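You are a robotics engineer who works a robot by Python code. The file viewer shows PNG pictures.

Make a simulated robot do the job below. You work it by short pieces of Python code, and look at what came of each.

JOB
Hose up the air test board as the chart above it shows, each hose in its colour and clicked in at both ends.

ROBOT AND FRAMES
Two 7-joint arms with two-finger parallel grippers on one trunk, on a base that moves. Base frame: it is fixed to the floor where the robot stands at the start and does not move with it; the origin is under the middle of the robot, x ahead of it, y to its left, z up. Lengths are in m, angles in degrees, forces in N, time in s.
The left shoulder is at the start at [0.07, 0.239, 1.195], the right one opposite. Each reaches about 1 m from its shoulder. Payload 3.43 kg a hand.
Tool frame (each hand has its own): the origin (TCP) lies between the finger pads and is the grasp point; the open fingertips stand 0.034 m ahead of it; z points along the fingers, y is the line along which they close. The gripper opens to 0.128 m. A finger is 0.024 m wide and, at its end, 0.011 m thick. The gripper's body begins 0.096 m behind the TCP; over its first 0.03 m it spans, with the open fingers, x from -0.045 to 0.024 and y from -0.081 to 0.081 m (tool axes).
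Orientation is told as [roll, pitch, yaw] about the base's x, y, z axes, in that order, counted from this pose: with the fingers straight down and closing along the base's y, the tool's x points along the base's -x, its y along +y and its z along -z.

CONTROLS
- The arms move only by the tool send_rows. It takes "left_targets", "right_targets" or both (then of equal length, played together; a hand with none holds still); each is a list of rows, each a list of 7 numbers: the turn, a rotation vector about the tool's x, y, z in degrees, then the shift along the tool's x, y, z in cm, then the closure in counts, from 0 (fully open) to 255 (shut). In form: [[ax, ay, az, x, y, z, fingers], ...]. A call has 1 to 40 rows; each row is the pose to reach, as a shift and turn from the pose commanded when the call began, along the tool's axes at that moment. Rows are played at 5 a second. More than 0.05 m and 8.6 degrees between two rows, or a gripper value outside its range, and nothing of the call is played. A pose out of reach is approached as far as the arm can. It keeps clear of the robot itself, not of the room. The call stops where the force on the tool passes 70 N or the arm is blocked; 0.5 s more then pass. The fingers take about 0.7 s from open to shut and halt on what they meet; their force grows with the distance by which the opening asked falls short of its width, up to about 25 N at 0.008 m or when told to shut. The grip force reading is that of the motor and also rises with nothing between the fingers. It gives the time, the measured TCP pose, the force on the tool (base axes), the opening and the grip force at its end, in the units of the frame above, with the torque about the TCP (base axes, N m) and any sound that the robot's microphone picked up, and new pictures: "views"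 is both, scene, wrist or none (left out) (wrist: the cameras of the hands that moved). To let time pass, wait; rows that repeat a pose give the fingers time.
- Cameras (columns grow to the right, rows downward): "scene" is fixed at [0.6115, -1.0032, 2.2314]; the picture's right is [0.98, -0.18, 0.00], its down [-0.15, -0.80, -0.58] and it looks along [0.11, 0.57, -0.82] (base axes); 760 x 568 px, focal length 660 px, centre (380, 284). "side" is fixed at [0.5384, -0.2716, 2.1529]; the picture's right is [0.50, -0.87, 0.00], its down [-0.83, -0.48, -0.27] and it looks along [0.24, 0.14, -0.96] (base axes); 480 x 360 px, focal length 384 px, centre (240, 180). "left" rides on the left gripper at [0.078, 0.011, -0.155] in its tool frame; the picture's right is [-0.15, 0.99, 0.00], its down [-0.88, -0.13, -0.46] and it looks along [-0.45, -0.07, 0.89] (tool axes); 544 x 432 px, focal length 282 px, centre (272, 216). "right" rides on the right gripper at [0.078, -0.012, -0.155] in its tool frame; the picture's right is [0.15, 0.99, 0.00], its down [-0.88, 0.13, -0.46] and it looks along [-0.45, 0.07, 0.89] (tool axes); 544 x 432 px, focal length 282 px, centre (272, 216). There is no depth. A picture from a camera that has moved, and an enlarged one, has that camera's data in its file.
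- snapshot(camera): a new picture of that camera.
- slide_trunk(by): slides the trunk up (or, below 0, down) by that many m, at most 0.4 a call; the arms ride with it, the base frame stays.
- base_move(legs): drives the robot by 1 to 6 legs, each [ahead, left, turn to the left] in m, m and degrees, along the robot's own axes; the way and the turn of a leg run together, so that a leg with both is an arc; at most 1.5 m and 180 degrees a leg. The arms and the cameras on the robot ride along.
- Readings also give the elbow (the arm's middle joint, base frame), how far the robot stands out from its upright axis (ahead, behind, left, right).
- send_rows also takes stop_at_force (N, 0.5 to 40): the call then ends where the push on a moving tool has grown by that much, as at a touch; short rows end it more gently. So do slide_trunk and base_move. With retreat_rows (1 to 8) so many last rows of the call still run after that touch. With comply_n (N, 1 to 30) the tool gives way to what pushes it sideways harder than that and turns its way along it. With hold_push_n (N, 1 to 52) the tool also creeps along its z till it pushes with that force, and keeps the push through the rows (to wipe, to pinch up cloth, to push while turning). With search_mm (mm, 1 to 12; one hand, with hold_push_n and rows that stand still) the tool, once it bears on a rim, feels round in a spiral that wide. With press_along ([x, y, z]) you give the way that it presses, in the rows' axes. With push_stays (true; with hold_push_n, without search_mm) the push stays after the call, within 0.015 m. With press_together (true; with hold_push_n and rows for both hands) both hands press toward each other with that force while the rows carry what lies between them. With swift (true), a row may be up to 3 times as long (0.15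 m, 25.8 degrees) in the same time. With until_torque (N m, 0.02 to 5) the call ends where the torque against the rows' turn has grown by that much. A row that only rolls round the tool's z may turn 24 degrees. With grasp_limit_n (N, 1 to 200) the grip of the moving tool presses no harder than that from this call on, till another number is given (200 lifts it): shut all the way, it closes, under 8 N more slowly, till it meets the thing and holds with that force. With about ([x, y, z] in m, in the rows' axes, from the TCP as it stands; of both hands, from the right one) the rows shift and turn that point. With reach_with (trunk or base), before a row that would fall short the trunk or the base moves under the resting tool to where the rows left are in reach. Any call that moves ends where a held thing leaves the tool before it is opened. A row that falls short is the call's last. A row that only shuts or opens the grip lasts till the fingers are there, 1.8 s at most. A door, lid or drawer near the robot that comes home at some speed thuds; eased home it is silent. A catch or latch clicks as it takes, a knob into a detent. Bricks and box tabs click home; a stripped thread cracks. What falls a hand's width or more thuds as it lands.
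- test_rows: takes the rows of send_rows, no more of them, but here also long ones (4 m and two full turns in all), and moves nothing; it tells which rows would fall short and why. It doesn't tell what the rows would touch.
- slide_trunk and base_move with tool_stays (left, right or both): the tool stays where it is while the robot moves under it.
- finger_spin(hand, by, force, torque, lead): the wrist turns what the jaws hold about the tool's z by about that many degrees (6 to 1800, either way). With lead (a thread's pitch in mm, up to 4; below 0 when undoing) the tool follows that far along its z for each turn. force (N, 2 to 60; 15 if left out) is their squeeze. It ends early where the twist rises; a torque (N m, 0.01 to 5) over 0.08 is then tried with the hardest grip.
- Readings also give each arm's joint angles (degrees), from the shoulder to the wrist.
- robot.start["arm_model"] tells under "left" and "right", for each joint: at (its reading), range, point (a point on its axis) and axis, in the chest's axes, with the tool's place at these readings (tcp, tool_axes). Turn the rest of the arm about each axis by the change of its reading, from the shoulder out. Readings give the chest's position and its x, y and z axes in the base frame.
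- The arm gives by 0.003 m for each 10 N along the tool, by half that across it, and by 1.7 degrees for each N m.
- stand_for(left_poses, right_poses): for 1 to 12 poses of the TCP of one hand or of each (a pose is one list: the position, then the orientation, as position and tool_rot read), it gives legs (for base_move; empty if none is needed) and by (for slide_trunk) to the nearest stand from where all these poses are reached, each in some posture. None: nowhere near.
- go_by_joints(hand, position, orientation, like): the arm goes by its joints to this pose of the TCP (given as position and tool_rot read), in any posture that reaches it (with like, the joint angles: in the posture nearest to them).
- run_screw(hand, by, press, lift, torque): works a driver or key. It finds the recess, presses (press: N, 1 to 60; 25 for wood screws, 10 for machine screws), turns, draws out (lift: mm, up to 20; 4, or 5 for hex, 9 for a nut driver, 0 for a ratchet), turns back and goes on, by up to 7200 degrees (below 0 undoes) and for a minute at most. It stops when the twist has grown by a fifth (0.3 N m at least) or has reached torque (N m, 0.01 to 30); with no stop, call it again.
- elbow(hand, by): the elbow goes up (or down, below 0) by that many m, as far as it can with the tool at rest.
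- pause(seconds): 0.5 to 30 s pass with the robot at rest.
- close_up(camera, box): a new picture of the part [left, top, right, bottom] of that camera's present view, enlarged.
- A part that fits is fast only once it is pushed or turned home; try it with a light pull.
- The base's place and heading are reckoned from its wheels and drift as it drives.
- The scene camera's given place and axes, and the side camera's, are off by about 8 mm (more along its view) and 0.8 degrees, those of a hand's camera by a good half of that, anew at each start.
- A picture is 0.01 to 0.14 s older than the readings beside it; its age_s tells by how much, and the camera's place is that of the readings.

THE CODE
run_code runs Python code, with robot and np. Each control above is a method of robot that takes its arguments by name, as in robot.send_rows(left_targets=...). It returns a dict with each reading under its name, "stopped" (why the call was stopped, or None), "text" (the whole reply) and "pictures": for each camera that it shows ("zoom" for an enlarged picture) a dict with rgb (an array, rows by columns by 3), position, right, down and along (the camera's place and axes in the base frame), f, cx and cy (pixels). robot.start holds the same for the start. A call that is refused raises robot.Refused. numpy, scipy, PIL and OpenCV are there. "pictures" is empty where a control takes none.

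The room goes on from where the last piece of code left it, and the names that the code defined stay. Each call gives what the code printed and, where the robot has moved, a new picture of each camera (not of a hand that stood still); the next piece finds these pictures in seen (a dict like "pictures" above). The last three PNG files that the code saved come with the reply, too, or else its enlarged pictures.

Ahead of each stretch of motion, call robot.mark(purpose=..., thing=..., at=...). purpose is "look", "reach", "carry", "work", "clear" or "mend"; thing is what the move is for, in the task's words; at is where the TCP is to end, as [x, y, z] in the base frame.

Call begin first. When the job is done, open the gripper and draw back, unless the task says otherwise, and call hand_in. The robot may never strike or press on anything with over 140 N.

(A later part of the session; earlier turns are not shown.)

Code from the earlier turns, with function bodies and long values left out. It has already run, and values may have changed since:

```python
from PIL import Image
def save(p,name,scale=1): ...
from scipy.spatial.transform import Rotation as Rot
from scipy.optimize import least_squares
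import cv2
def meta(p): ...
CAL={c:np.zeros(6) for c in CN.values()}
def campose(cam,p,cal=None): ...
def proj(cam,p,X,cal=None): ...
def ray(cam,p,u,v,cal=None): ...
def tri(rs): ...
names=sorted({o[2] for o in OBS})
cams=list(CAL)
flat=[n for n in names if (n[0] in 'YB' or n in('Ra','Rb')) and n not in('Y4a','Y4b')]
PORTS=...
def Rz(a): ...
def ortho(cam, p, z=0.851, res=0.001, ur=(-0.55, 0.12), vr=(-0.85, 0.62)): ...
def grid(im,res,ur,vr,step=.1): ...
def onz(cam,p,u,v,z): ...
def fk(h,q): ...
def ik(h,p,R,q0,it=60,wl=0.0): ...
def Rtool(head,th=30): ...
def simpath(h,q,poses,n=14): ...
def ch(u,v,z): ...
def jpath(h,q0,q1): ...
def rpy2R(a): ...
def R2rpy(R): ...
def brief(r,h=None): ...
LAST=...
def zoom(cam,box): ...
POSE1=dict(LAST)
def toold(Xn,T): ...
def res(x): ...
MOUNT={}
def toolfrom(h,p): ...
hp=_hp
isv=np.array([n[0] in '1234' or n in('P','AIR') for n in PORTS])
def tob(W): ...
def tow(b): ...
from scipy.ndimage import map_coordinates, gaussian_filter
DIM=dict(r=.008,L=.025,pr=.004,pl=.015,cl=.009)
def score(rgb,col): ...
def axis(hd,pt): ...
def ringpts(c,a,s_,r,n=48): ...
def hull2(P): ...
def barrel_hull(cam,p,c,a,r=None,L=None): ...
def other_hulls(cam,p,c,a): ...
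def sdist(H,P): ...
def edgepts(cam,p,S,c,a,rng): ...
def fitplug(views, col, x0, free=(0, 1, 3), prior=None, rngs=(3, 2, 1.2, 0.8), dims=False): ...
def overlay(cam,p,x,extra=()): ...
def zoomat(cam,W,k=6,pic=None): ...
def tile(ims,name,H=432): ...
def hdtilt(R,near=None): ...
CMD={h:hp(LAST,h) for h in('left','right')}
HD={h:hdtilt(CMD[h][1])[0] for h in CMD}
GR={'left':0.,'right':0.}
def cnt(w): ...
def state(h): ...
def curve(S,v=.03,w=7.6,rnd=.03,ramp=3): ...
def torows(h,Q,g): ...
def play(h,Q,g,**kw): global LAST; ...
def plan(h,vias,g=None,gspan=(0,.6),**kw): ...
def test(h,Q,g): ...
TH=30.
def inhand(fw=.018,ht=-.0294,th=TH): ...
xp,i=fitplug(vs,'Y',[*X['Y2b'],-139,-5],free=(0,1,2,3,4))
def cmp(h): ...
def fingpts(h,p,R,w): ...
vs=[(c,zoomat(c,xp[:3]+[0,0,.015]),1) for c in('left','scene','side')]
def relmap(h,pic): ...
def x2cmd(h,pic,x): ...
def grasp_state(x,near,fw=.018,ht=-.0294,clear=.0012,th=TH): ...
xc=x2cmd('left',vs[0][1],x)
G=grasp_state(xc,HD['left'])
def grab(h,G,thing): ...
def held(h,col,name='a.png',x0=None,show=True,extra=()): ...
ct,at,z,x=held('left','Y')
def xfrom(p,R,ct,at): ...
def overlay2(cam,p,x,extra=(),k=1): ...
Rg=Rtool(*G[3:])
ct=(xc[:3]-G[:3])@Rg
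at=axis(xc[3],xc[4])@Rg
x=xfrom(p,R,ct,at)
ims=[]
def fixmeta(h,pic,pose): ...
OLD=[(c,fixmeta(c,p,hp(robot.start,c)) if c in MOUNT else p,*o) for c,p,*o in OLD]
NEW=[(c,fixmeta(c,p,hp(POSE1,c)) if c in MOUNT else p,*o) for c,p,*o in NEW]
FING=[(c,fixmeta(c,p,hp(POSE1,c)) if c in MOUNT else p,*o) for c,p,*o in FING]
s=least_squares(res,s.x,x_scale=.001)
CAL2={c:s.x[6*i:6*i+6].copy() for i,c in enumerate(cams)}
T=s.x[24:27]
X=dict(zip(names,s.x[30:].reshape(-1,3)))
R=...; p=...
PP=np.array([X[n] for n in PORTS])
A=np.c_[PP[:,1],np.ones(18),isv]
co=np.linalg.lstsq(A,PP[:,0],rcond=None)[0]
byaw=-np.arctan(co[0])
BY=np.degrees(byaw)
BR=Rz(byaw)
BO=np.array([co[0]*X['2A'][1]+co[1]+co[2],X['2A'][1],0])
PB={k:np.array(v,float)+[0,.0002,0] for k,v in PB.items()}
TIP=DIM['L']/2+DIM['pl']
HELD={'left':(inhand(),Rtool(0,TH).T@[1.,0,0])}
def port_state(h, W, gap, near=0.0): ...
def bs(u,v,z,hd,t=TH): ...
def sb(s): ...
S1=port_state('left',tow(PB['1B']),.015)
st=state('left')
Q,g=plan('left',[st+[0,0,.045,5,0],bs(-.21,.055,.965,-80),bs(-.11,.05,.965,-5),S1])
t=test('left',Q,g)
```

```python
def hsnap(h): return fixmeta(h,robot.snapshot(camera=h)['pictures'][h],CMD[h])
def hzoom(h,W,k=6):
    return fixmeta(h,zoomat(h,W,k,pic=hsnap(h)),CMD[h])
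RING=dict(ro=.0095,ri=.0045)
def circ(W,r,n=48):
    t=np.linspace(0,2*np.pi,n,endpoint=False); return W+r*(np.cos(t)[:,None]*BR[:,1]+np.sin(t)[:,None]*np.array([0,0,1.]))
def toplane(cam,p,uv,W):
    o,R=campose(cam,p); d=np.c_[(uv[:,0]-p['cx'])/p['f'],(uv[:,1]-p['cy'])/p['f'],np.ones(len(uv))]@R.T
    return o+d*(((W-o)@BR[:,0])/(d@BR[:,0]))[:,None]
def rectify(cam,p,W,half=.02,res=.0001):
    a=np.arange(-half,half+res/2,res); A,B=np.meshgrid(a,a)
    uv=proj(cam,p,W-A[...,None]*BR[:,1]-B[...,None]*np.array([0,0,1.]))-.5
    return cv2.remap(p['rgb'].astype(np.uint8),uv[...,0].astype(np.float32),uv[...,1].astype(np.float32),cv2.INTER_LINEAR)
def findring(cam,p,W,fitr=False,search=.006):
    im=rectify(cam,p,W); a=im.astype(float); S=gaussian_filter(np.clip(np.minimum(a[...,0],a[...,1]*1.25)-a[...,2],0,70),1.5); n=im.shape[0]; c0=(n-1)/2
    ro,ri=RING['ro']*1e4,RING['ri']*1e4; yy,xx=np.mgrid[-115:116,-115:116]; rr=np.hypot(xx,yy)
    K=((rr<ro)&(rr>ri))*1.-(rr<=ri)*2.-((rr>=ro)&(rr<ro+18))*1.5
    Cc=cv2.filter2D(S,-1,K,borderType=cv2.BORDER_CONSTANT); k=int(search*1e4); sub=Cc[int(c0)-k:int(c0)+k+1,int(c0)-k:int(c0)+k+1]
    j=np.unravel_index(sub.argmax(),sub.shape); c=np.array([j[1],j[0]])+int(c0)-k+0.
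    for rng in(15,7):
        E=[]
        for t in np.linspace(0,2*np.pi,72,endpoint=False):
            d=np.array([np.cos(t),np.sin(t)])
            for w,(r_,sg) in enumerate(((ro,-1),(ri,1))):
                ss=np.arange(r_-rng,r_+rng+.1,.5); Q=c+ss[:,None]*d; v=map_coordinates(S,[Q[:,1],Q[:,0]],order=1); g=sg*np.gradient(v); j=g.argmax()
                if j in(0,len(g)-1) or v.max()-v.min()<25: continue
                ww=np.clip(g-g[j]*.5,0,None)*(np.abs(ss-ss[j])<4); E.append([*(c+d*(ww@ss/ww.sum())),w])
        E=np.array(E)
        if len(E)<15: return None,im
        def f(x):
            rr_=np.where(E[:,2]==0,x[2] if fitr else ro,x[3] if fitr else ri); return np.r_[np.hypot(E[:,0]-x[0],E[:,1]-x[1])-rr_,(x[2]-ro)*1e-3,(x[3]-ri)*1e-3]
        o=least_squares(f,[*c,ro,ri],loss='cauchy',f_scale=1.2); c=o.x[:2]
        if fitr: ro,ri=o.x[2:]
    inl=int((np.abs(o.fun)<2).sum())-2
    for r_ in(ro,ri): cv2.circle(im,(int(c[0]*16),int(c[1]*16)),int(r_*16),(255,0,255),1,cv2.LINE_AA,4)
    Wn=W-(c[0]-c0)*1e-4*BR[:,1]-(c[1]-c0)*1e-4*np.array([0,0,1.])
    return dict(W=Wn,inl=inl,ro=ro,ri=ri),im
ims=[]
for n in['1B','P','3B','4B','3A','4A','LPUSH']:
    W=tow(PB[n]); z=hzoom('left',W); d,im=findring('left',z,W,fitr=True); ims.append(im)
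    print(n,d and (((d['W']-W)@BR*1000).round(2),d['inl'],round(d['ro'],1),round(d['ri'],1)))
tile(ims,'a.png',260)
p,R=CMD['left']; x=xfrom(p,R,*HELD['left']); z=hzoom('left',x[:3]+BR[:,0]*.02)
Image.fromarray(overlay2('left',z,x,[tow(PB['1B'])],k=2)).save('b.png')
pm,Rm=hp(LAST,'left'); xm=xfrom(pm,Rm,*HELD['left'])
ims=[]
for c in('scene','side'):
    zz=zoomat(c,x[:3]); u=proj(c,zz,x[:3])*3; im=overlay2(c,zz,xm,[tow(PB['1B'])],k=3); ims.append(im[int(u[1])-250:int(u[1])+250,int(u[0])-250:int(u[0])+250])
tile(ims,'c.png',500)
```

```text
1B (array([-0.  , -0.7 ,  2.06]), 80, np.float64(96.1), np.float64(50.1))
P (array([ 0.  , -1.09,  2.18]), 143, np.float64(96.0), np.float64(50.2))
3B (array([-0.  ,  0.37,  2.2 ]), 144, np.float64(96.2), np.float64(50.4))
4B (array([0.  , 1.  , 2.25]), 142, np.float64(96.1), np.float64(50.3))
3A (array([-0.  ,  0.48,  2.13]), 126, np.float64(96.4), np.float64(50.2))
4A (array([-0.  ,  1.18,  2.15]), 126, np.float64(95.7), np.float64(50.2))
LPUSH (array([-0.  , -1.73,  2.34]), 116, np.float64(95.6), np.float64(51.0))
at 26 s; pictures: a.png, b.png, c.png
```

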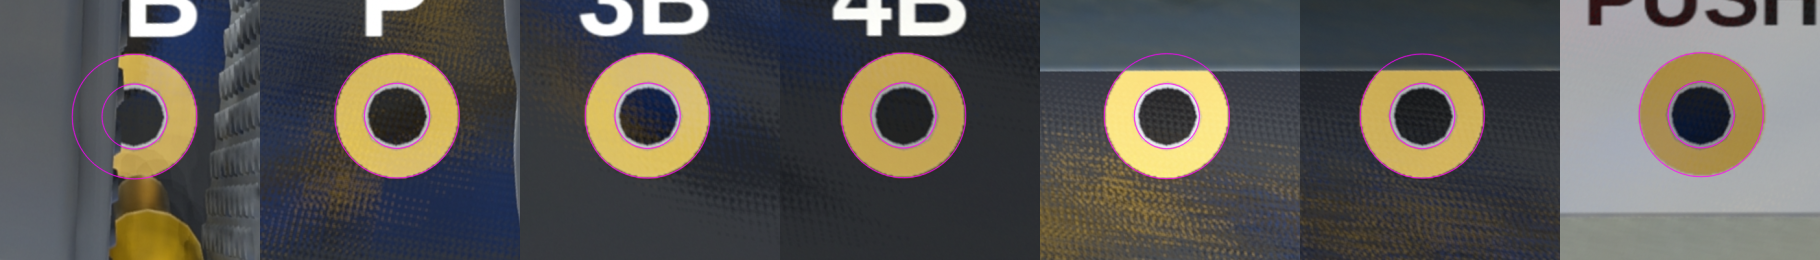

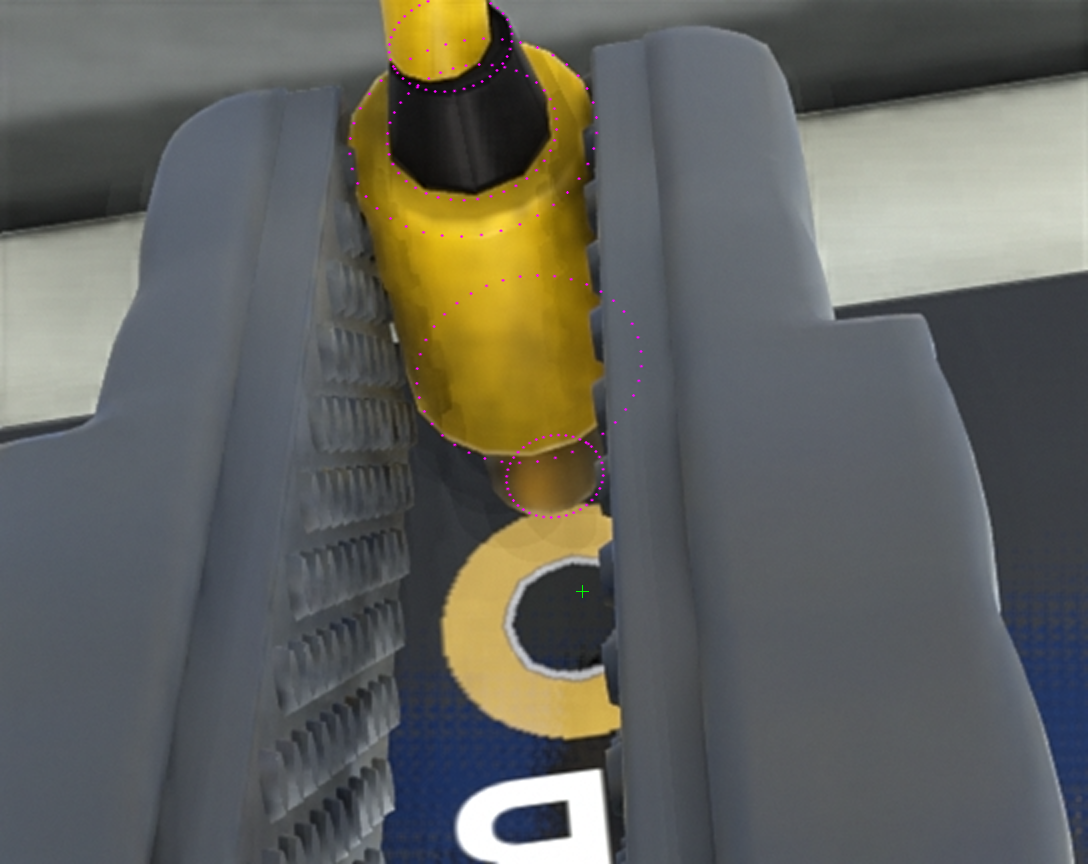

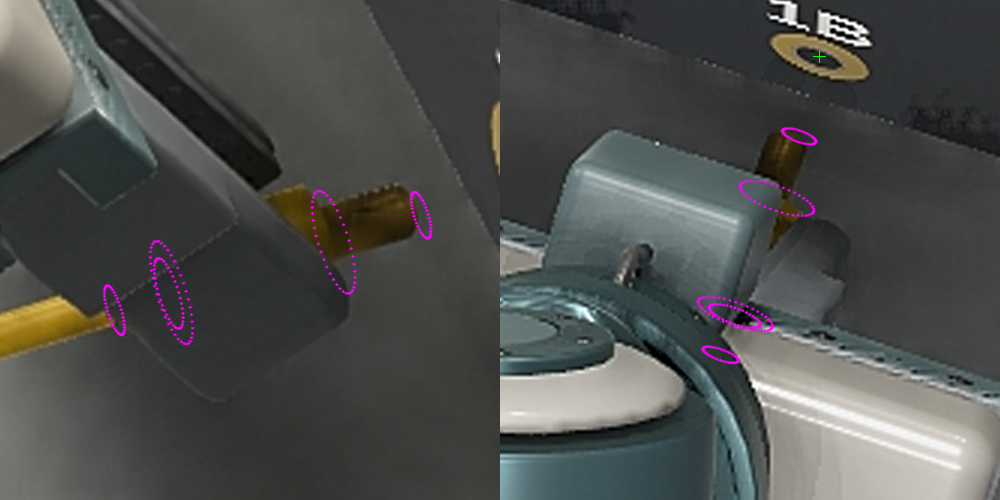

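```python
RING.update(ro=.00963,ri=.00503)
def parm2held(q):
    Rn=Rtool(0,TH); return Rn.T@np.array(q[:3]),Rn.T@axis(q[3],q[4])
def held2parm(ct,at):
    Rn=Rtool(0,TH); an=Rn@at; return np.array([*(Rn@ct),np.degrees(np.arctan2(an[1],an[0])),np.degrees(np.arcsin(an[2]))])
def fitheld(h,z,col,q0):
    p,R=toolfrom(h,z); S=score(z['rgb'],col); q=np.array(q0,float); L=DIM['L']; sg0=1 if h=='left' else -1
    def arcs(q):
        ct,at=parm2held(q); c=p+R@ct; a=R@at; e1=R[:,1]-a*(a@R[:,1]); e1/=np.linalg.norm(e1); up=np.cross(a,e1); out=[]
        for s_,r_,angs,sg in[(L/2-.0005,DIM['r']-.00015,np.linspace(-50,22,20),-1),(-L/2,.0049,np.linspace(-70,70,20),1),(-L/2+.0005,DIM['r']-.00015,np.r_[np.linspace(118,135,5),-np.linspace(118,130,4)],-1)]:
            t=np.radians(angs)*sg0; f=lambda t:proj(h,z,c+a*s_+r_*(np.cos(t)[:,None]*up+np.sin(t)[:,None]*e1))
            P=f(t); Tn=f(t+1e-3)-P; N=np.c_[Tn[:,1],-Tn[:,0]]; N/=np.linalg.norm(N,axis=1)[:,None]; N*=np.sign(((P-proj(h,z,c+a*s_))*N).sum(1))[:,None]
            out.append((P,N,np.full(len(P),sg)))
        return [np.concatenate(k) for k in zip(*out)]
    sig=np.array([.0007,.0005,.0007,1.,3.])
    for rng in(22,12,6):
        P,N,SG=arcs(q); ss=np.arange(-rng,rng+.01,.25); E=np.full(P.shape,np.nan)
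        for i in range(len(P)):
            Q=P[i]+ss[:,None]*N[i]; v=map_coordinates(S,[Q[:,1]-.5,Q[:,0]-.5],order=1); g=SG[i]*np.gradient(v); j=g.argmax()
            if j in(0,len(g)-1) or g[j]<1.2: continue
            w=np.clip(g-g[j]*.5,0,None)*(np.abs(ss-ss[j])<2.5); E[i]=P[i]+N[i]*(w@ss/w.sum())
        ok=~np.isnan(E[:,0])
        def f(d):
            P2,_,_=arcs(q0+d*sig); return np.r_[((P2-E)*N).sum(1)[ok],d*.7]
        def loss(zz):
            n=ok.sum(); rho=np.array([np.log1p(zz),1/(1+zz),-1/(1+zz)**2]); rho[0,n:]=zz[n:]; rho[1,n:]=1; rho[2,n:]=0; return rho
        o=least_squares(f,(q-q0)/sig,loss=loss,f_scale=rng/6); q=q0+o.x*sig
    return q,dict(n=int(ok.sum()),med=round(float(np.median(np.abs(o.fun[:-5]))),2))
FILLED=set()
def lookport(h,name,col,others=None):
    p,R=CMD[h]; q0=held2parm(*HELD[h]); z=hzoom(h,p+R@HELD[h][0]+BR[:,0]*.02)
    q,i=fitheld(h,z,col,q0); print('held',(q[:3]*1000).round(2),q[3:].round(1),i)
    full=hsnap(h); obs=[]; ims=[]
    for n in PB:
        W=tow(PB[n]); u=proj(h,full,W)
        if n in FILLED or not(12<u[0]<532 and 12<u[1]<300) or abs(PB[n][1]-PB[name][1])>.2: continue
        zz=z if n==name else hzoom(h,W); d,im=findring(h,zz,W)
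        if d and (d['inl']>=(45 if n==name else 70)) : obs.append((n,d)); ims.append(im)
    o,Rc=campose(h,full)
    def f(d):
        dR=Rot.from_rotvec(d[3:]*1e-3).as_matrix(); r=[]
        for n,m in obs:
            Wn=tow(PB[name])+BR@d[:3]*1e-3+dR@(tow(PB[n])-tow(PB[name])); v=Wn-o; Wp=o+v*((m['W']-o)@BR[:,0])/(v@BR[:,0])
            r+=list(((Wp-m['W'])@BR)[1:]*1000/(.08 if n==name else .2))
        return np.r_[r,(d[:3]-PRI[h])/[1.2,3,3],d[3:]/4]
    o_=least_squares(f,np.zeros(6),loss='soft_l1'); d=o_.x
    print('ports',[(n,m['inl'],((m['W']-tow(PB[n]))@BR*1000).round(1)[1:].tolist()) for n,m in obs]); print('board offset mm',d[:3].round(2),'rot deg',np.degrees(d[3:]*1e-3).round(2),'res',np.abs(o_.fun[:-6]).max().round(1) if obs else None)
    W=tow(PB[name])+BR@d[:3]*1e-3
    Image.fromarray(overlay2(h,z,xfrom(p,R,*parm2held(q)),[W,*circ(W,.00963,8)],k=1.6)).save('a.png')
    return W,q,z
PRI={'left':np.zeros(3),'right':np.zeros(3)}
W,q,z=lookport('left','1B','Y')
```

```text
held [ 19.32  -0.52 -30.94] [-1.  -0.6] {'n': 49, 'med': 0.45}
ports [('P', 143, [-1.1, 2.2]), ('1B', 82, [-0.7, 2.1]), ('2B', 71, [-0.2, 2.1]), ('3A', 126, [0.5, 2.1]), ('3B', 144, [0.4, 2.2]), ('4B', 140, [1.0, 2.3]), ('LPUSH', 105, [-1.8, 2.4])]
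board offset mm [ 1.75 -0.78  1.14] rot deg [0.03 0.28 0.15] res 1.7
at 26 s; pictures: a.png
```

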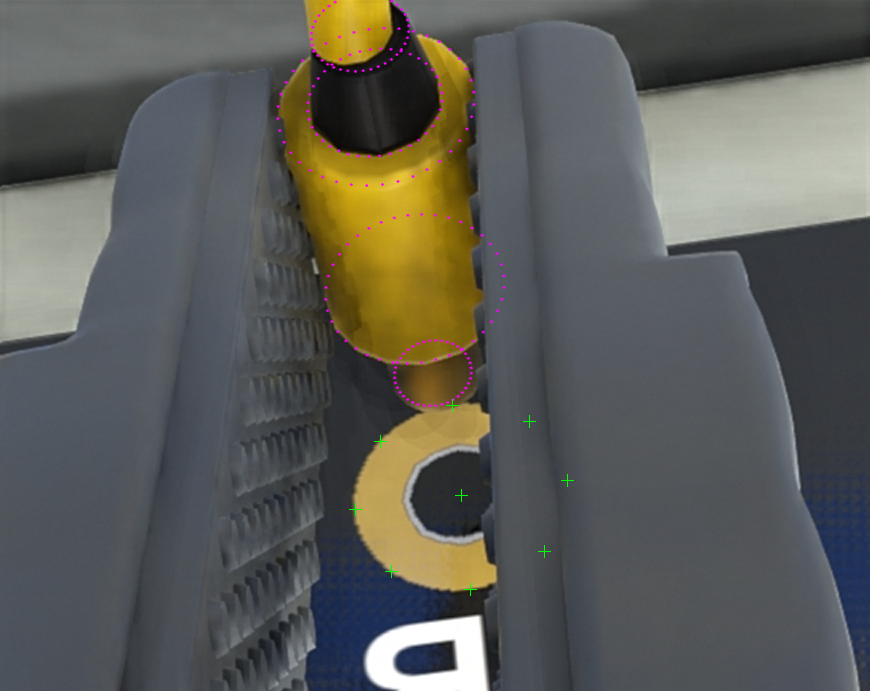

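```python
_fitheld=fitheld
def fitheld(h,z,col,q0):
    q,i=_fitheld(h,z,col,q0)
    d=q0[:3]-Rtool(0,TH)@MOUNT[h][0]; d/=np.linalg.norm(d)   # depth along the ray is kept from the pick-up
    q[:3]-=d*((q[:3]-q0[:3])@d); return q,i
W,q,z=lookport('left','1B','Y')
q[3]=0; HELD['left']=parm2held(q)
def line(h,W,gaps): return np.array([port_state(h,W,g_) for g_ in gaps])
Q=line('left',W,[.012,.008,.005,.003,.001,-.001,-.003,-.005,-.007,-.0085,-.010,-.0115,-.013,-.014])
st=state('left'); Q[0]=(Q[0]+port_state('left',tow(PB['1B']),.012))/2
robot.mark(purpose='work',thing='yellow hose into VALVE 1B',at=Q[-1,:3].tolist())
r=play('left',Q,np.full(len(Q),255),stop_at_force=6)
def depth(h,W,r=None):
    p,R=hp(r or LAST,h); ct,at=HELD[h]; return ((p+R@(ct+at*TIP)-W)@BR*1000).round(2)
print('tip rel. port',depth('left',W)); print(r['text'])
```

```text
held [ 17.72  -0.41 -29.73] [-1.  -0.6] {'n': 49, 'med': 0.47}
ports [('P', 143, [-1.1, 2.2]), ('1B', 82, [-0.7, 2.1]), ('2B', 71, [-0.2, 2.1]), ('3A', 126, [0.5, 2.1]), ('3B', 144, [0.4, 2.2]), ('4B', 142, [1.0, 2.3]), ('LPUSH', 105, [-1.8, 2.4])]
board offset mm [ 1.75 -0.78  1.14] rot deg [0.03 0.28 0.15] res 1.8
t 29.3 stopped stopped in row 13 (left hand): the force on the tool changed by as much as was asked; the commanded pose now lies on the row's line, as far along as the tool got err mm [-4.1 -0.6 -1.2] deg [-0.1  0.2  0.1] F(board) [-0.2  1.3 -0.4] w 0.0133 gf 25.3 q [84.3, 21.1, -86.0, 93.0, 55.7, -82.7, 73.1] ["left joints allow a turn about the tool's z of: [260.0, -160.0]", "stopped in row 13 (left hand): the force on the tool changed by as much as was asked; the commanded pose now lies on the row's line, as far along as the tool got"]
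tip rel. port [ 9.79 -0.58 -1.33]
time_s: 29.3
left_position: [0.9058, -0.0837, 0.9585]
left_tool_rot: [-0.1, -30.4, 11.2]
left_contact_force: [-0.4, 1.2, -0.4]
left_moment: [0.03, 0.01, 0.03]
left_width: 0.0133
left_grip_force: 25.3
left_joint angles: [84.3, 21.1, -86.0, 93.0, 55.7, -82.7, 73.1]
left_elbow: [0.5899, 0.1692, 1.1525]
right_position: [0.8203, -0.6121, 1.1003]
right_tool_rot: [-0.1, -30.0, 11.2]
right_contact_force: [-0.5, -0.8, -1.4]
right_moment: [0.01, -0.01, -0.01]
right_width: 0.1283
right_grip_force: 0.0
right_joint angles: [96.9, 79.0, -78.0, 122.5, 80.3, -83.3, 43.6]
right_elbow: [0.4927, -0.8836, 1.2117]
left joints allow a turn about the tool's z of: [260.0, -160.0]
trunk travel left (down, up): [-0.673, 0.267]
robot x, y, heading: [0.1867, -0.2805, 11.0]
stands out: [0.768, 0.299, 0.431, 0.731]
chest position: [0.192, -0.2796, 1.1921]
chest axes: [[0.9812, 0.1928, -0.004], [-0.1928, 0.9812, 0.0013], [0.0042, -0.0005, 1.0]]
stopped in row 13 (left hand): the force on the tool changed by as much as was asked; the commanded pose now lies on the row's line, as far along as the tool got
at 29 s; pictures: scene, left, side, a.png
```

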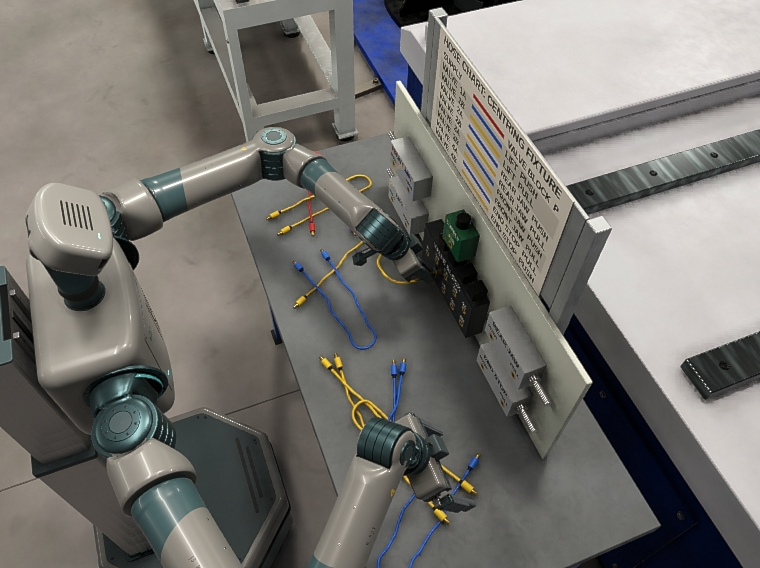

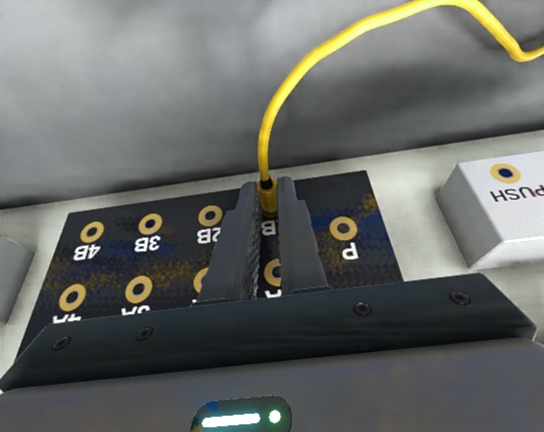

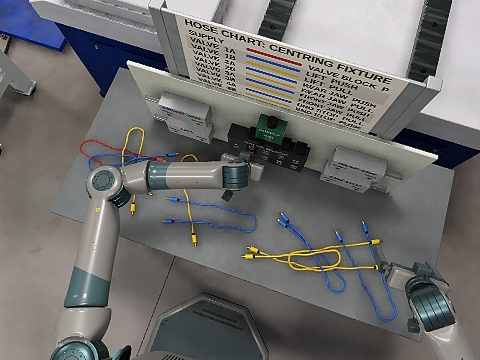

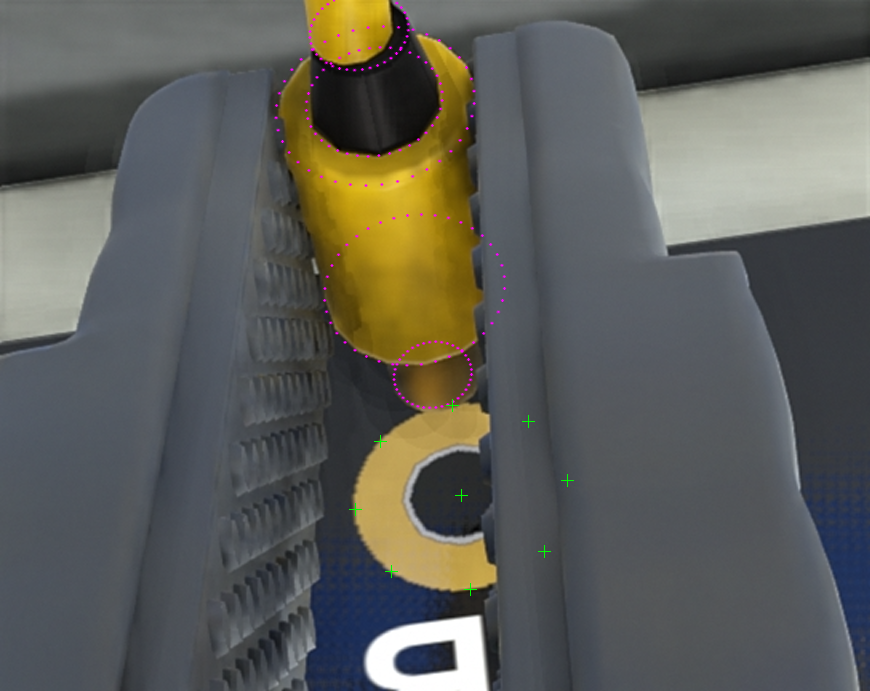

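```python
def setline(h,W,du=0.):
    d=depth(h,W)[0]/1000-du; s_=port_state(h,W,-d); CMD[h]=(s_[:3],Rtool(*s_[3:])); HD[h]=s_[3]; return d
d=setline('left',W)
Q=line('left',W,-(d+np.arange(1,9)*.001))
robot.mark(purpose='work',thing='yellow hose into VALVE 1B',at=Q[3,:3].tolist())
r=play('left',Q,np.full(len(Q),255),stop_at_force=18)
print('tip rel. port',depth('left',W))
if r['stopped']: setline('left',W)
z=hzoom('left',W-BR[:,0]*.005); q2,i=fitheld('left',z,'Y',q); print(q2,i)
x=xfrom(*CMD['left'],*parm2held(q2))
tile([overlay2('left',z,x)]+[(lambda zz:cv2.resize(zz['rgb'].astype(np.uint8),None,fx=3,fy=3,interpolation=cv2.INTER_CUBIC)[int(proj(c,zz,W)[1]*3)-216:int(proj(c,zz,W)[1]*3)+216,int(proj(c,zz,W)[0]*3)-250:int(proj(c,zz,W)[0]*3)+200])(zoomat(c,W)) for c in('scene','side')],'a.png')
```

```text
t 31.2 stopped None err mm [-3.3  0.  -0.3] deg [ 0.1  0.6 -0.1] F(board) [-10.5   0.5  -1.1] w 0.0133 gf 24.8 q [84.4, 20.6, -85.8, 91.3, 56.3, -82.3, 71.6] ["left joints allow a turn about the tool's z of: [260.0, -160.0]", 'heard: snap']
tip rel. port [14.18 -0.   -0.74]
[ 0.0178 -0.0002 -0.0297 -0.1751 -0.1051] {'n': 49, 'med': 0.45}
at 31 s; pictures: scene, left, side, a.png
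```

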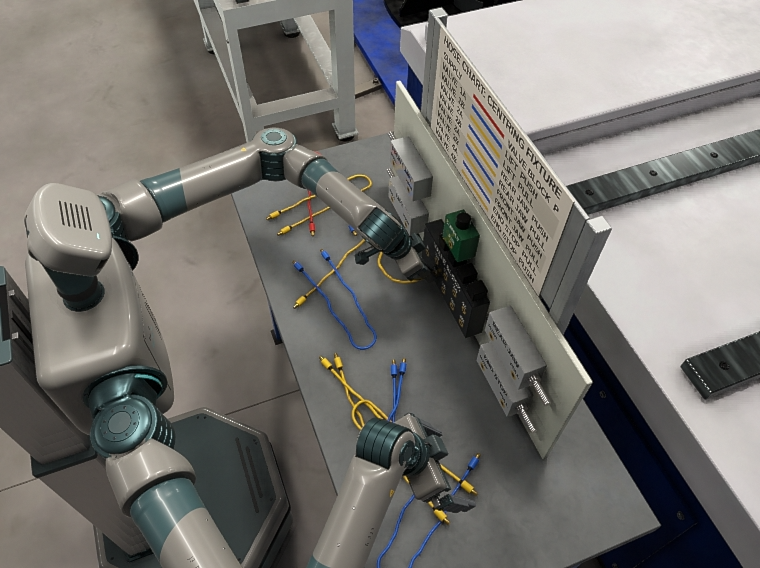

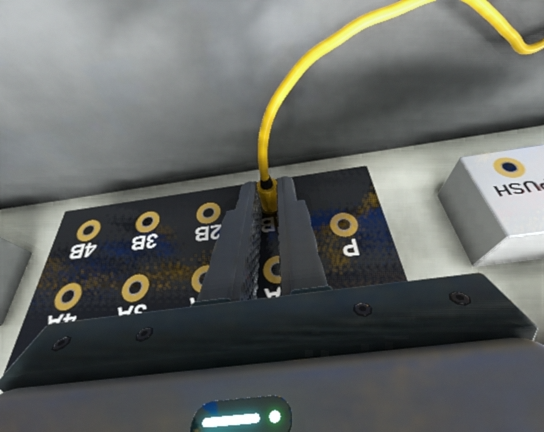

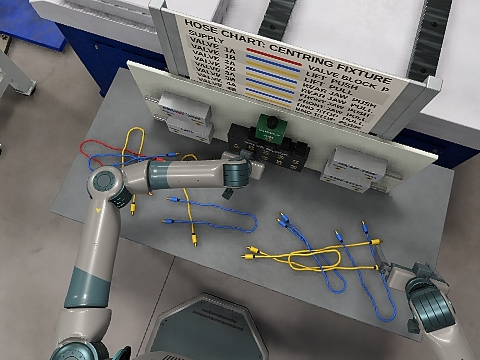

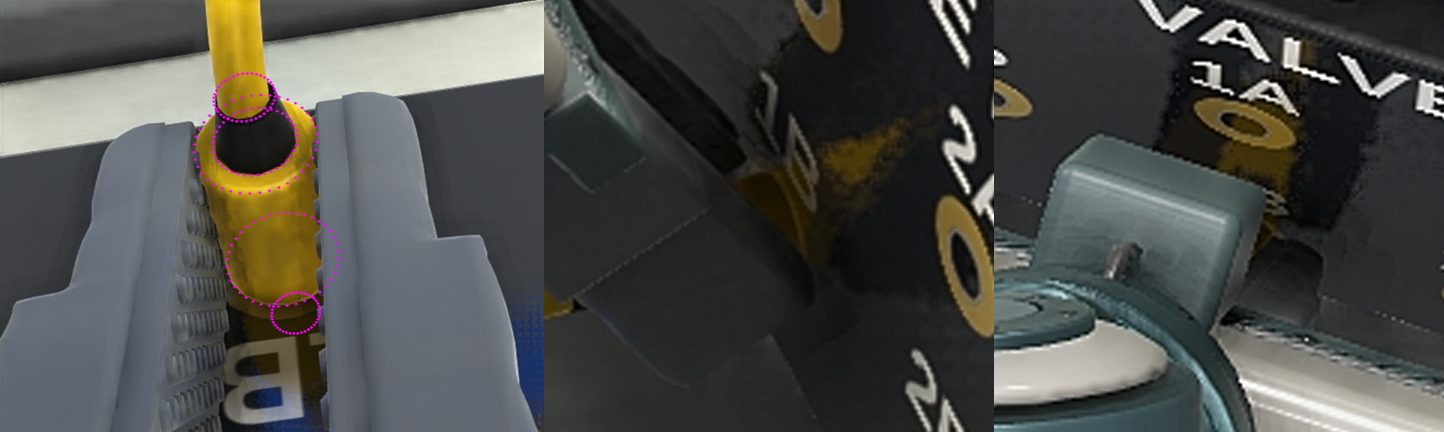

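```python
Q=line('left',W,[-.0155,-.0138,-.0130,-.0130])
robot.mark(purpose='work',thing='light pull on yellow hose at VALVE 1B',at=Q[-1,:3].tolist())
r=play('left',Q,np.full(len(Q),255))
print('tip rel. port',depth('left',W))
```

```text
t 32.3 stopped None err mm [ 1.2 -0.1 -0.6] deg [0.1 0.1 0.1] F(board) [ 1.5 -0.1 -0.6] w 0.0133 gf 25.1 q [84.3, 20.9, -85.9, 92.1, 55.5, -82.5, 72.3] ["left joints allow a turn about the tool's z of: [260.0, -160.0]"]
tip rel. port [14.11  0.01 -0.66]
at 32 s; pictures: scene, side
```

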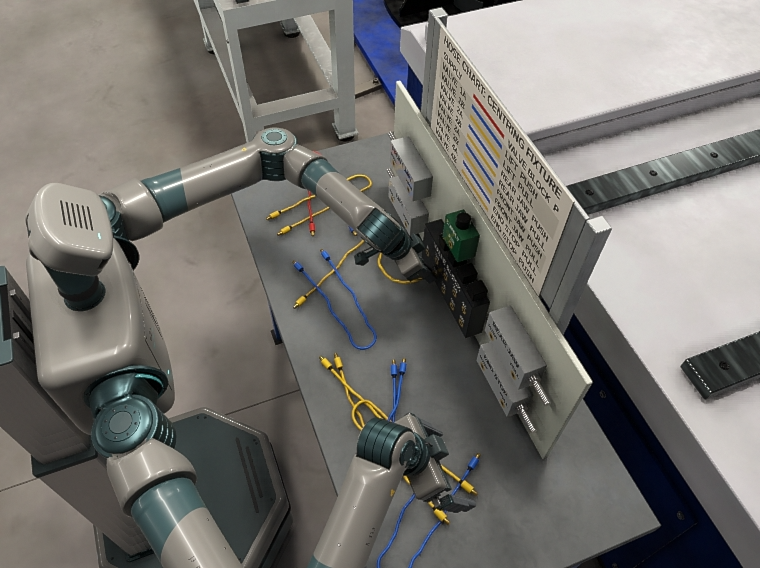

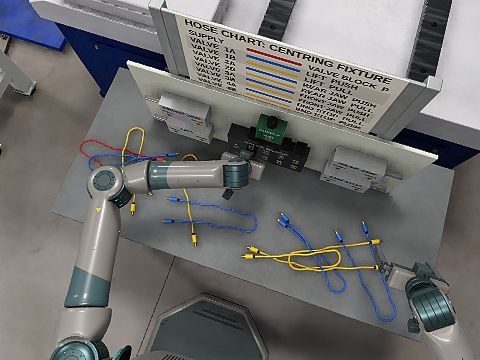

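```python
Q=line('left',W,[-.0119,-.0119])
r=play('left',Q,np.full(len(Q),255))
print('tip rel. port',depth('left',W))
FILLED.add('1B')
def boxpts(lo,hi,st=.012):
    ax=[np.linspace(a,b,max(2,int(np.ceil((b-a)/st))+1)) for a,b in zip(lo,hi)]; P=np.stack(np.meshgrid(*ax),-1).reshape(-1,3)
    return P[(np.isclose(P,lo)|np.isclose(P,hi)).any(1)]
def handpts(h,w):
    sg=1 if h=='left' else -1; P=[]
    for s_ in(1,-1):
        P+=[boxpts([-.012,w/2,0],[.012,w/2+.011,.034],.006)*[1,s_,1],boxpts([-.013,w/2,-.096],[.013,w/2+.017,0])*[1,s_,1]]
    P+=[boxpts([-.024,-.068,-.17],[.024,.068,-.096]),boxpts([-.047,-.02,-.16],[-.024,.02,-.105]),boxpts([-.042,-.042,-.27],[.042,.042,-.17]),boxpts([.04,sg*.012-.022,-.2],[.11,sg*.012+.022,-.145])]
    return np.vstack(P)
def obstacles():
    O={'board':([.047,-.46,.85],[.09,.46,1.55]),'valve':([0,-.128,.895],[.05,.132,1.055]),'supply':([0,-.04,1.075],[.05,.04,1.19])}
    for sg in(1,-1):
        for z0 in(.912,1.042):
            O['cyl%d%.1f'%(sg,z0)]=([-.005,min(sg*.197,sg*.343),z0],[.05,max(sg*.197,sg*.343),z0+.07]); O['rod%d%.1f'%(sg,z0)]=([.008,min(sg*.34,sg*.415),z0+.02],[.036,max(sg*.34,sg*.415),z0+.05])
    for n in FILLED: O['plug'+n]=(PB[n]+[-.05,-.008,-.008],PB[n]+[0,.008,.008])
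    return O
def clearance(h,Q,g,skip=()):
    O=obstacles(); out={}
    for i,(q_,gg) in enumerate(zip(Q,g)):
        P=tob(q_[:3]+handpts(h,max(.015,.128*(1-gg/255)))@Rtool(*q_[3:]).T)
        for n,(lo,hi) in O.items():
            if n in skip: continue
            d=np.linalg.norm(np.maximum(0,np.maximum(np.array(lo)-P,P-np.array(hi))),axis=1).min()
            if d<out.get(n,(.03,))[0]: out[n]=(round(float(d),4),i)
    print('near:',out); return out
def survey(name='a.png',ur=(-.42,.04),vr=(-.1,.68),res=.0007,cams_=('side','scene'),z=.856):
    rows=[]
    for c in cams_:
        full=robot.snapshot(camera=c)['pictures'][c]; im,m=ortho(c,full,z,res,ur,vr)
        for v in np.arange(vr[0]+.13,vr[1]+.05,.26):
            for u in(ur[0]+.12,ur[1]-.12):
                a,m=ortho(c,zoomat(c,tow([u,v,z]),3.0 if c=='side' else 4,pic=full),z,res,ur,vr); im[m]=a[m]
        rows.append(grid(im,res,ur,vr))
    Image.fromarray(np.vstack(rows)).save(name)
survey()
```

```text
t 32.7 stopped None err mm [ 2.2 -0.1 -0.8] deg [ 0.2 -0.2  0.1] F(board) [ 5.1  0.7 -0.7] w 0.0133 gf 24.9 q [84.3, 20.9, -85.9, 92.4, 55.2, -82.6, 72.6] ["left joints allow a turn about the tool's z of: [260.0, -160.0]"]
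tip rel. port [14.17  0.03 -0.63]
at 33 s; pictures: scene, side, a.png
```

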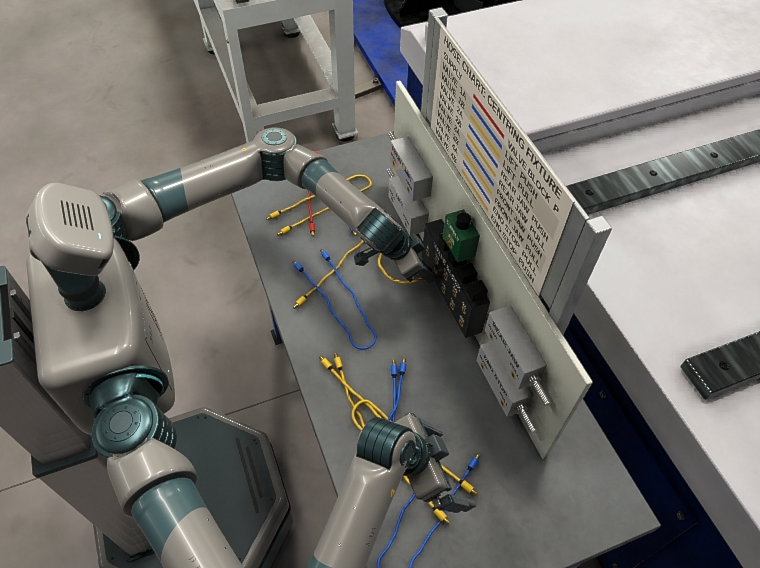

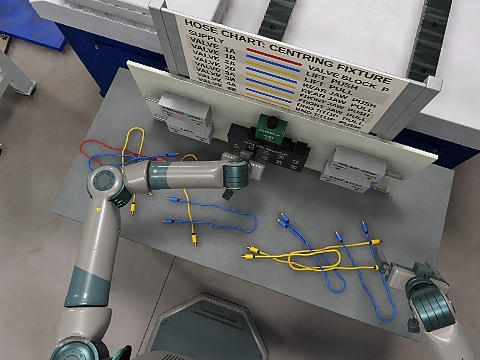

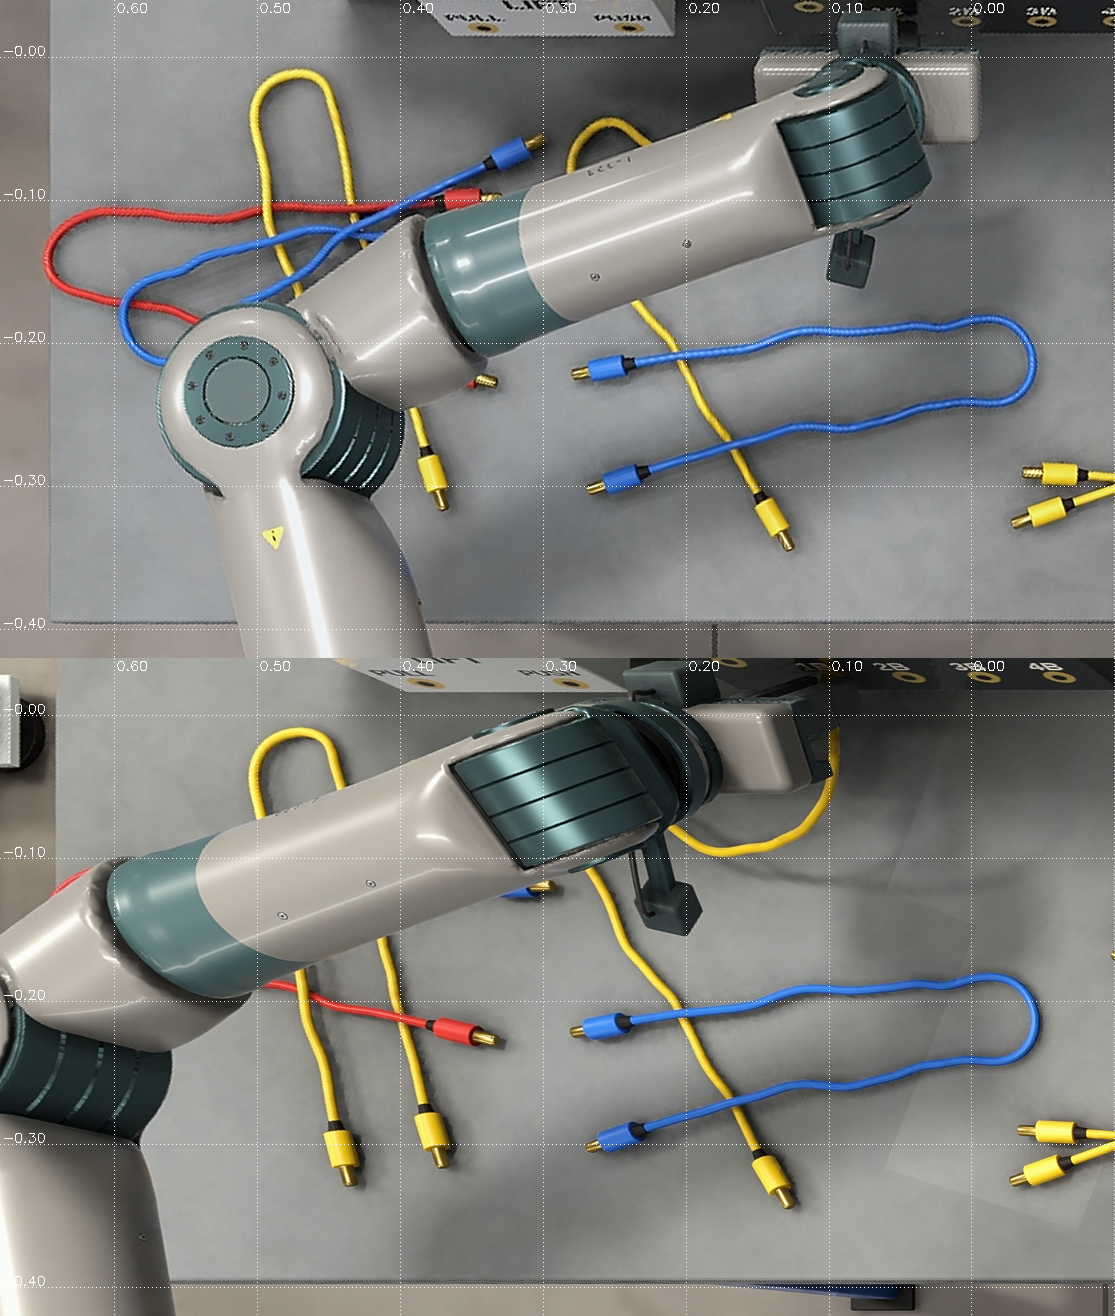

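```python
WO=.027
def locate(b,hd,col,cams_=('side','scene'),pt=0,z=.8577,name='b.png',free=(0,1,3)):
    W0=tow([b[0],b[1],z]); vs=[(c,zoomat(c,W0),1) for c in cams_]
    x,i=fitplug(vs,col,[*W0,hd+BY,pt],free=free,rngs=(5,3,2,1.2)); print('plug',tob(x[:3]),round(x[3]-BY,1),round(x[4],1),i)
    ims=[]
    for c,p,w in vs:
        im=overlay(c,p,x); u=proj(c,p,x[:3]).astype(int); im=np.pad(im,((100,100),(100,100),(0,0)))[u[1]:u[1]+200,u[0]:u[0]+200]; ims.append(cv2.resize(im,None,fx=2,fy=2,interpolation=cv2.INTER_CUBIC))
    tile(ims,name,400); return x
def leave(h,vias,G,wo=WO,hov=.03,back=.05,**kw):
    # open, draw back along the fingers, and flow on to the hover point over the next plug
    st=state(h); R=CMD[h][1]; up=st+np.r_[-R[:,2]*back,0,0]
    Q=curve([st,up]+list(vias)+([G+[0,0,hov,0,0]] if G is not None else []),**kw); Q=np.vstack([st,Q])
    g=np.full(len(Q),cnt(WO)); g[6:]=cnt(wo); return Q,g
def go(h,Q,g,thing,at,first='clear',purpose='reach',split=None):
    if split:
        robot.mark(purpose=first,thing='hose plug just clicked in',at=Q[split-1,:3].tolist()); play(h,Q[:split],g[:split]); Q,g=Q[split:],g[split:]
    robot.mark(purpose=purpose,thing=thing,at=list(map(float,at[:3]))); return play(h,Q,g)
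xp=locate((-.066,.322),-67,'B',cams_=('side',))
G=grasp_state(xp,BY-67); print(sb(G))
Q,g=leave('left',[bs(-.10,.15,1.02,-25),bs(-.095,.32,.975,-64)],G)
clearance('left',np.vstack([Q,G]),np.r_[g,g[-1]]); t=test('left',Q,g)
```

```text
plug [-0.0681  0.3233  0.8577] -64.3 0.0 {'n': [63], 'med': 0.2127470832689548}
[ -0.0759   0.3395   0.8871 -64.3059  30.    ]
near: {'valve': (0.0021, 0), 'plug1B': (0.0051, 0)}
17 rows: every row is in reach
at 33 s; pictures: scene, side, b.png
```

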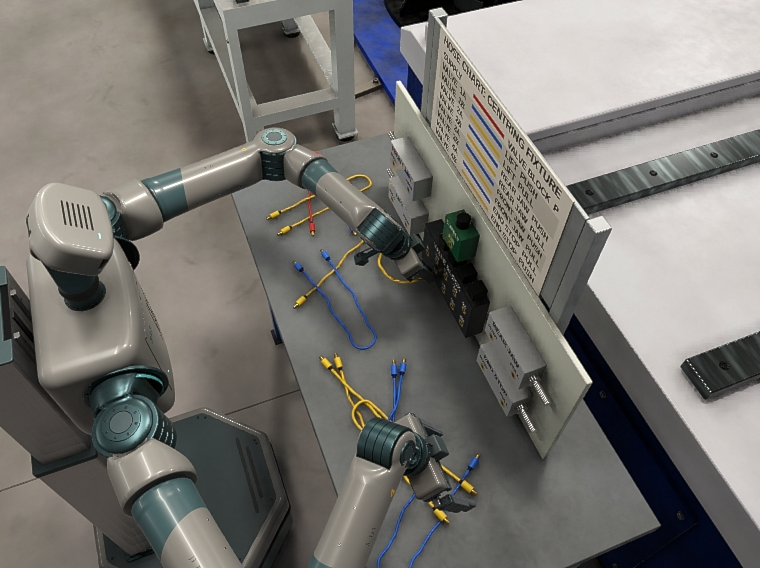

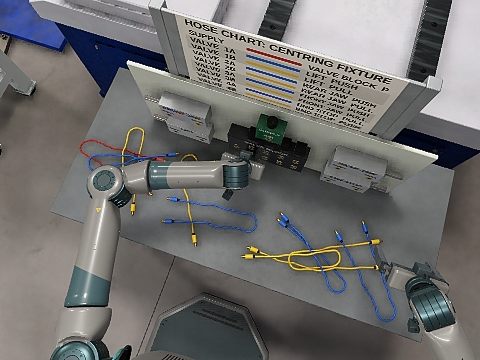

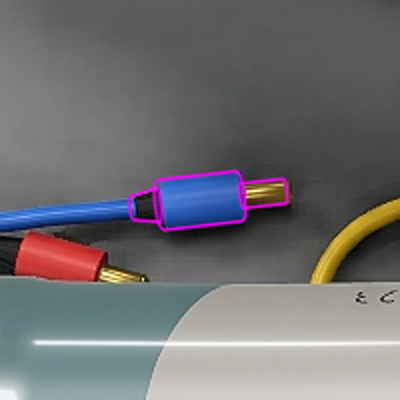

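```python
def release(h,thing,back=.045):
    st=state(h); R=CMD[h][1]; d=np.r_[-R[:,2]*back,0,0]
    Q=np.array([st,st+d*.15,st+d*.55,st+d]); robot.mark(purpose='clear',thing=thing,at=Q[-1,:3].tolist())
    return play(h,Q,np.full(len(Q),cnt(WO)))
def reach(h,vias,G,thing,wo=WO,hov=.03,dry=False,**kw):
    Q,g=plan(h,list(vias)+[G+[0,0,hov,0,0]],g=cnt(wo),**kw)
    c=clearance(h,np.vstack([Q,G]),np.r_[g,g[-1]]); t=test(h,np.vstack([Q,G]) if len(Q)<40 else Q,np.r_[g,g[-1]][:40])
    if dry: return
    assert 'every row' in t and all(v[0]>.006 for v in c.values())
    robot.mark(purpose='reach',thing=thing,at=G[:3].tolist()); return play(h,Q,g)
def hover(h,xp,col,name='a.png',free=(0,1,2,3,4),**kw):
    z=hzoom(h,xp[:3]); x,i=fitplug([(h,z,1)],col,xp[:5],free=(0,1,3),rngs=(5,3,2))
    x,i=fitplug([(h,z,1)],col,x[:5],free=free,rngs=(2,1.2,.8,.8))
    G=grasp_state(x,HD[h],**kw); print('plug',tob(x[:3]),round(x[3]-BY,1),round(x[4],1),i,'move',(tob(G[:3])-tob(CMD[h][0]))*1000,(G-state(h))[3:])
    z2=hzoom(h,x[:3],3.5); fp=fingpts(h,G[:3],Rtool(*G[3:]),.128*(1-GR[h]/255))+fingpts(h,G[:3],Rtool(*G[3:]),.128*(1-GR[h]/255)+.02)
    tile([overlay(h,z,x),overlay(h,z2,x,fp)],name,500); return x,G
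release('left','yellow hose at VALVE 1B')
reach('left',[bs(-.10,.16,1.01,-27),bs(-.09,.325,.975,-62)],G,'blue hose plug')
x,G=hover('left',xp,'B')
```

```text
t 34.6 stopped None err mm [-1.3 -0.4 -2.2] deg [ 0.2 -0.3  0.1] F(board) [0.6 0.2 0.2] w 0.0275 gf 0.1 q [86.7, 22.0, -83.9, 97.8, 57.6, -87.3, 74.8] ["left joints allow a turn about the tool's z of: [260.0, -130.0]"]
near: {'valve': (0.0272, 0), 'plug1B': (0.0267, 0)}
16 rows: every row is in reach
t 38.0 stopped None err mm [-2.  -0.3 -0.9] deg [0.1 0.3 0.2] F(board) [-0.6  0.2 -0.2] w 0.0275 gf 0.1 q [75.4, 56.0, -77.6, 84.6, 100.9, -65.8, -40.8] ["left joints allow a turn about the tool's z of: [130.0, -220.0]"]
plug [-0.0632  0.3182  0.8558] -63.3 -1.3 {'n': [68], 'med': 0.023572146705838255} move [  4.9565  -5.8086 -31.5319] [ 0.9761 -1.3122]
at 38 s; pictures: scene, left, side, a.png
```

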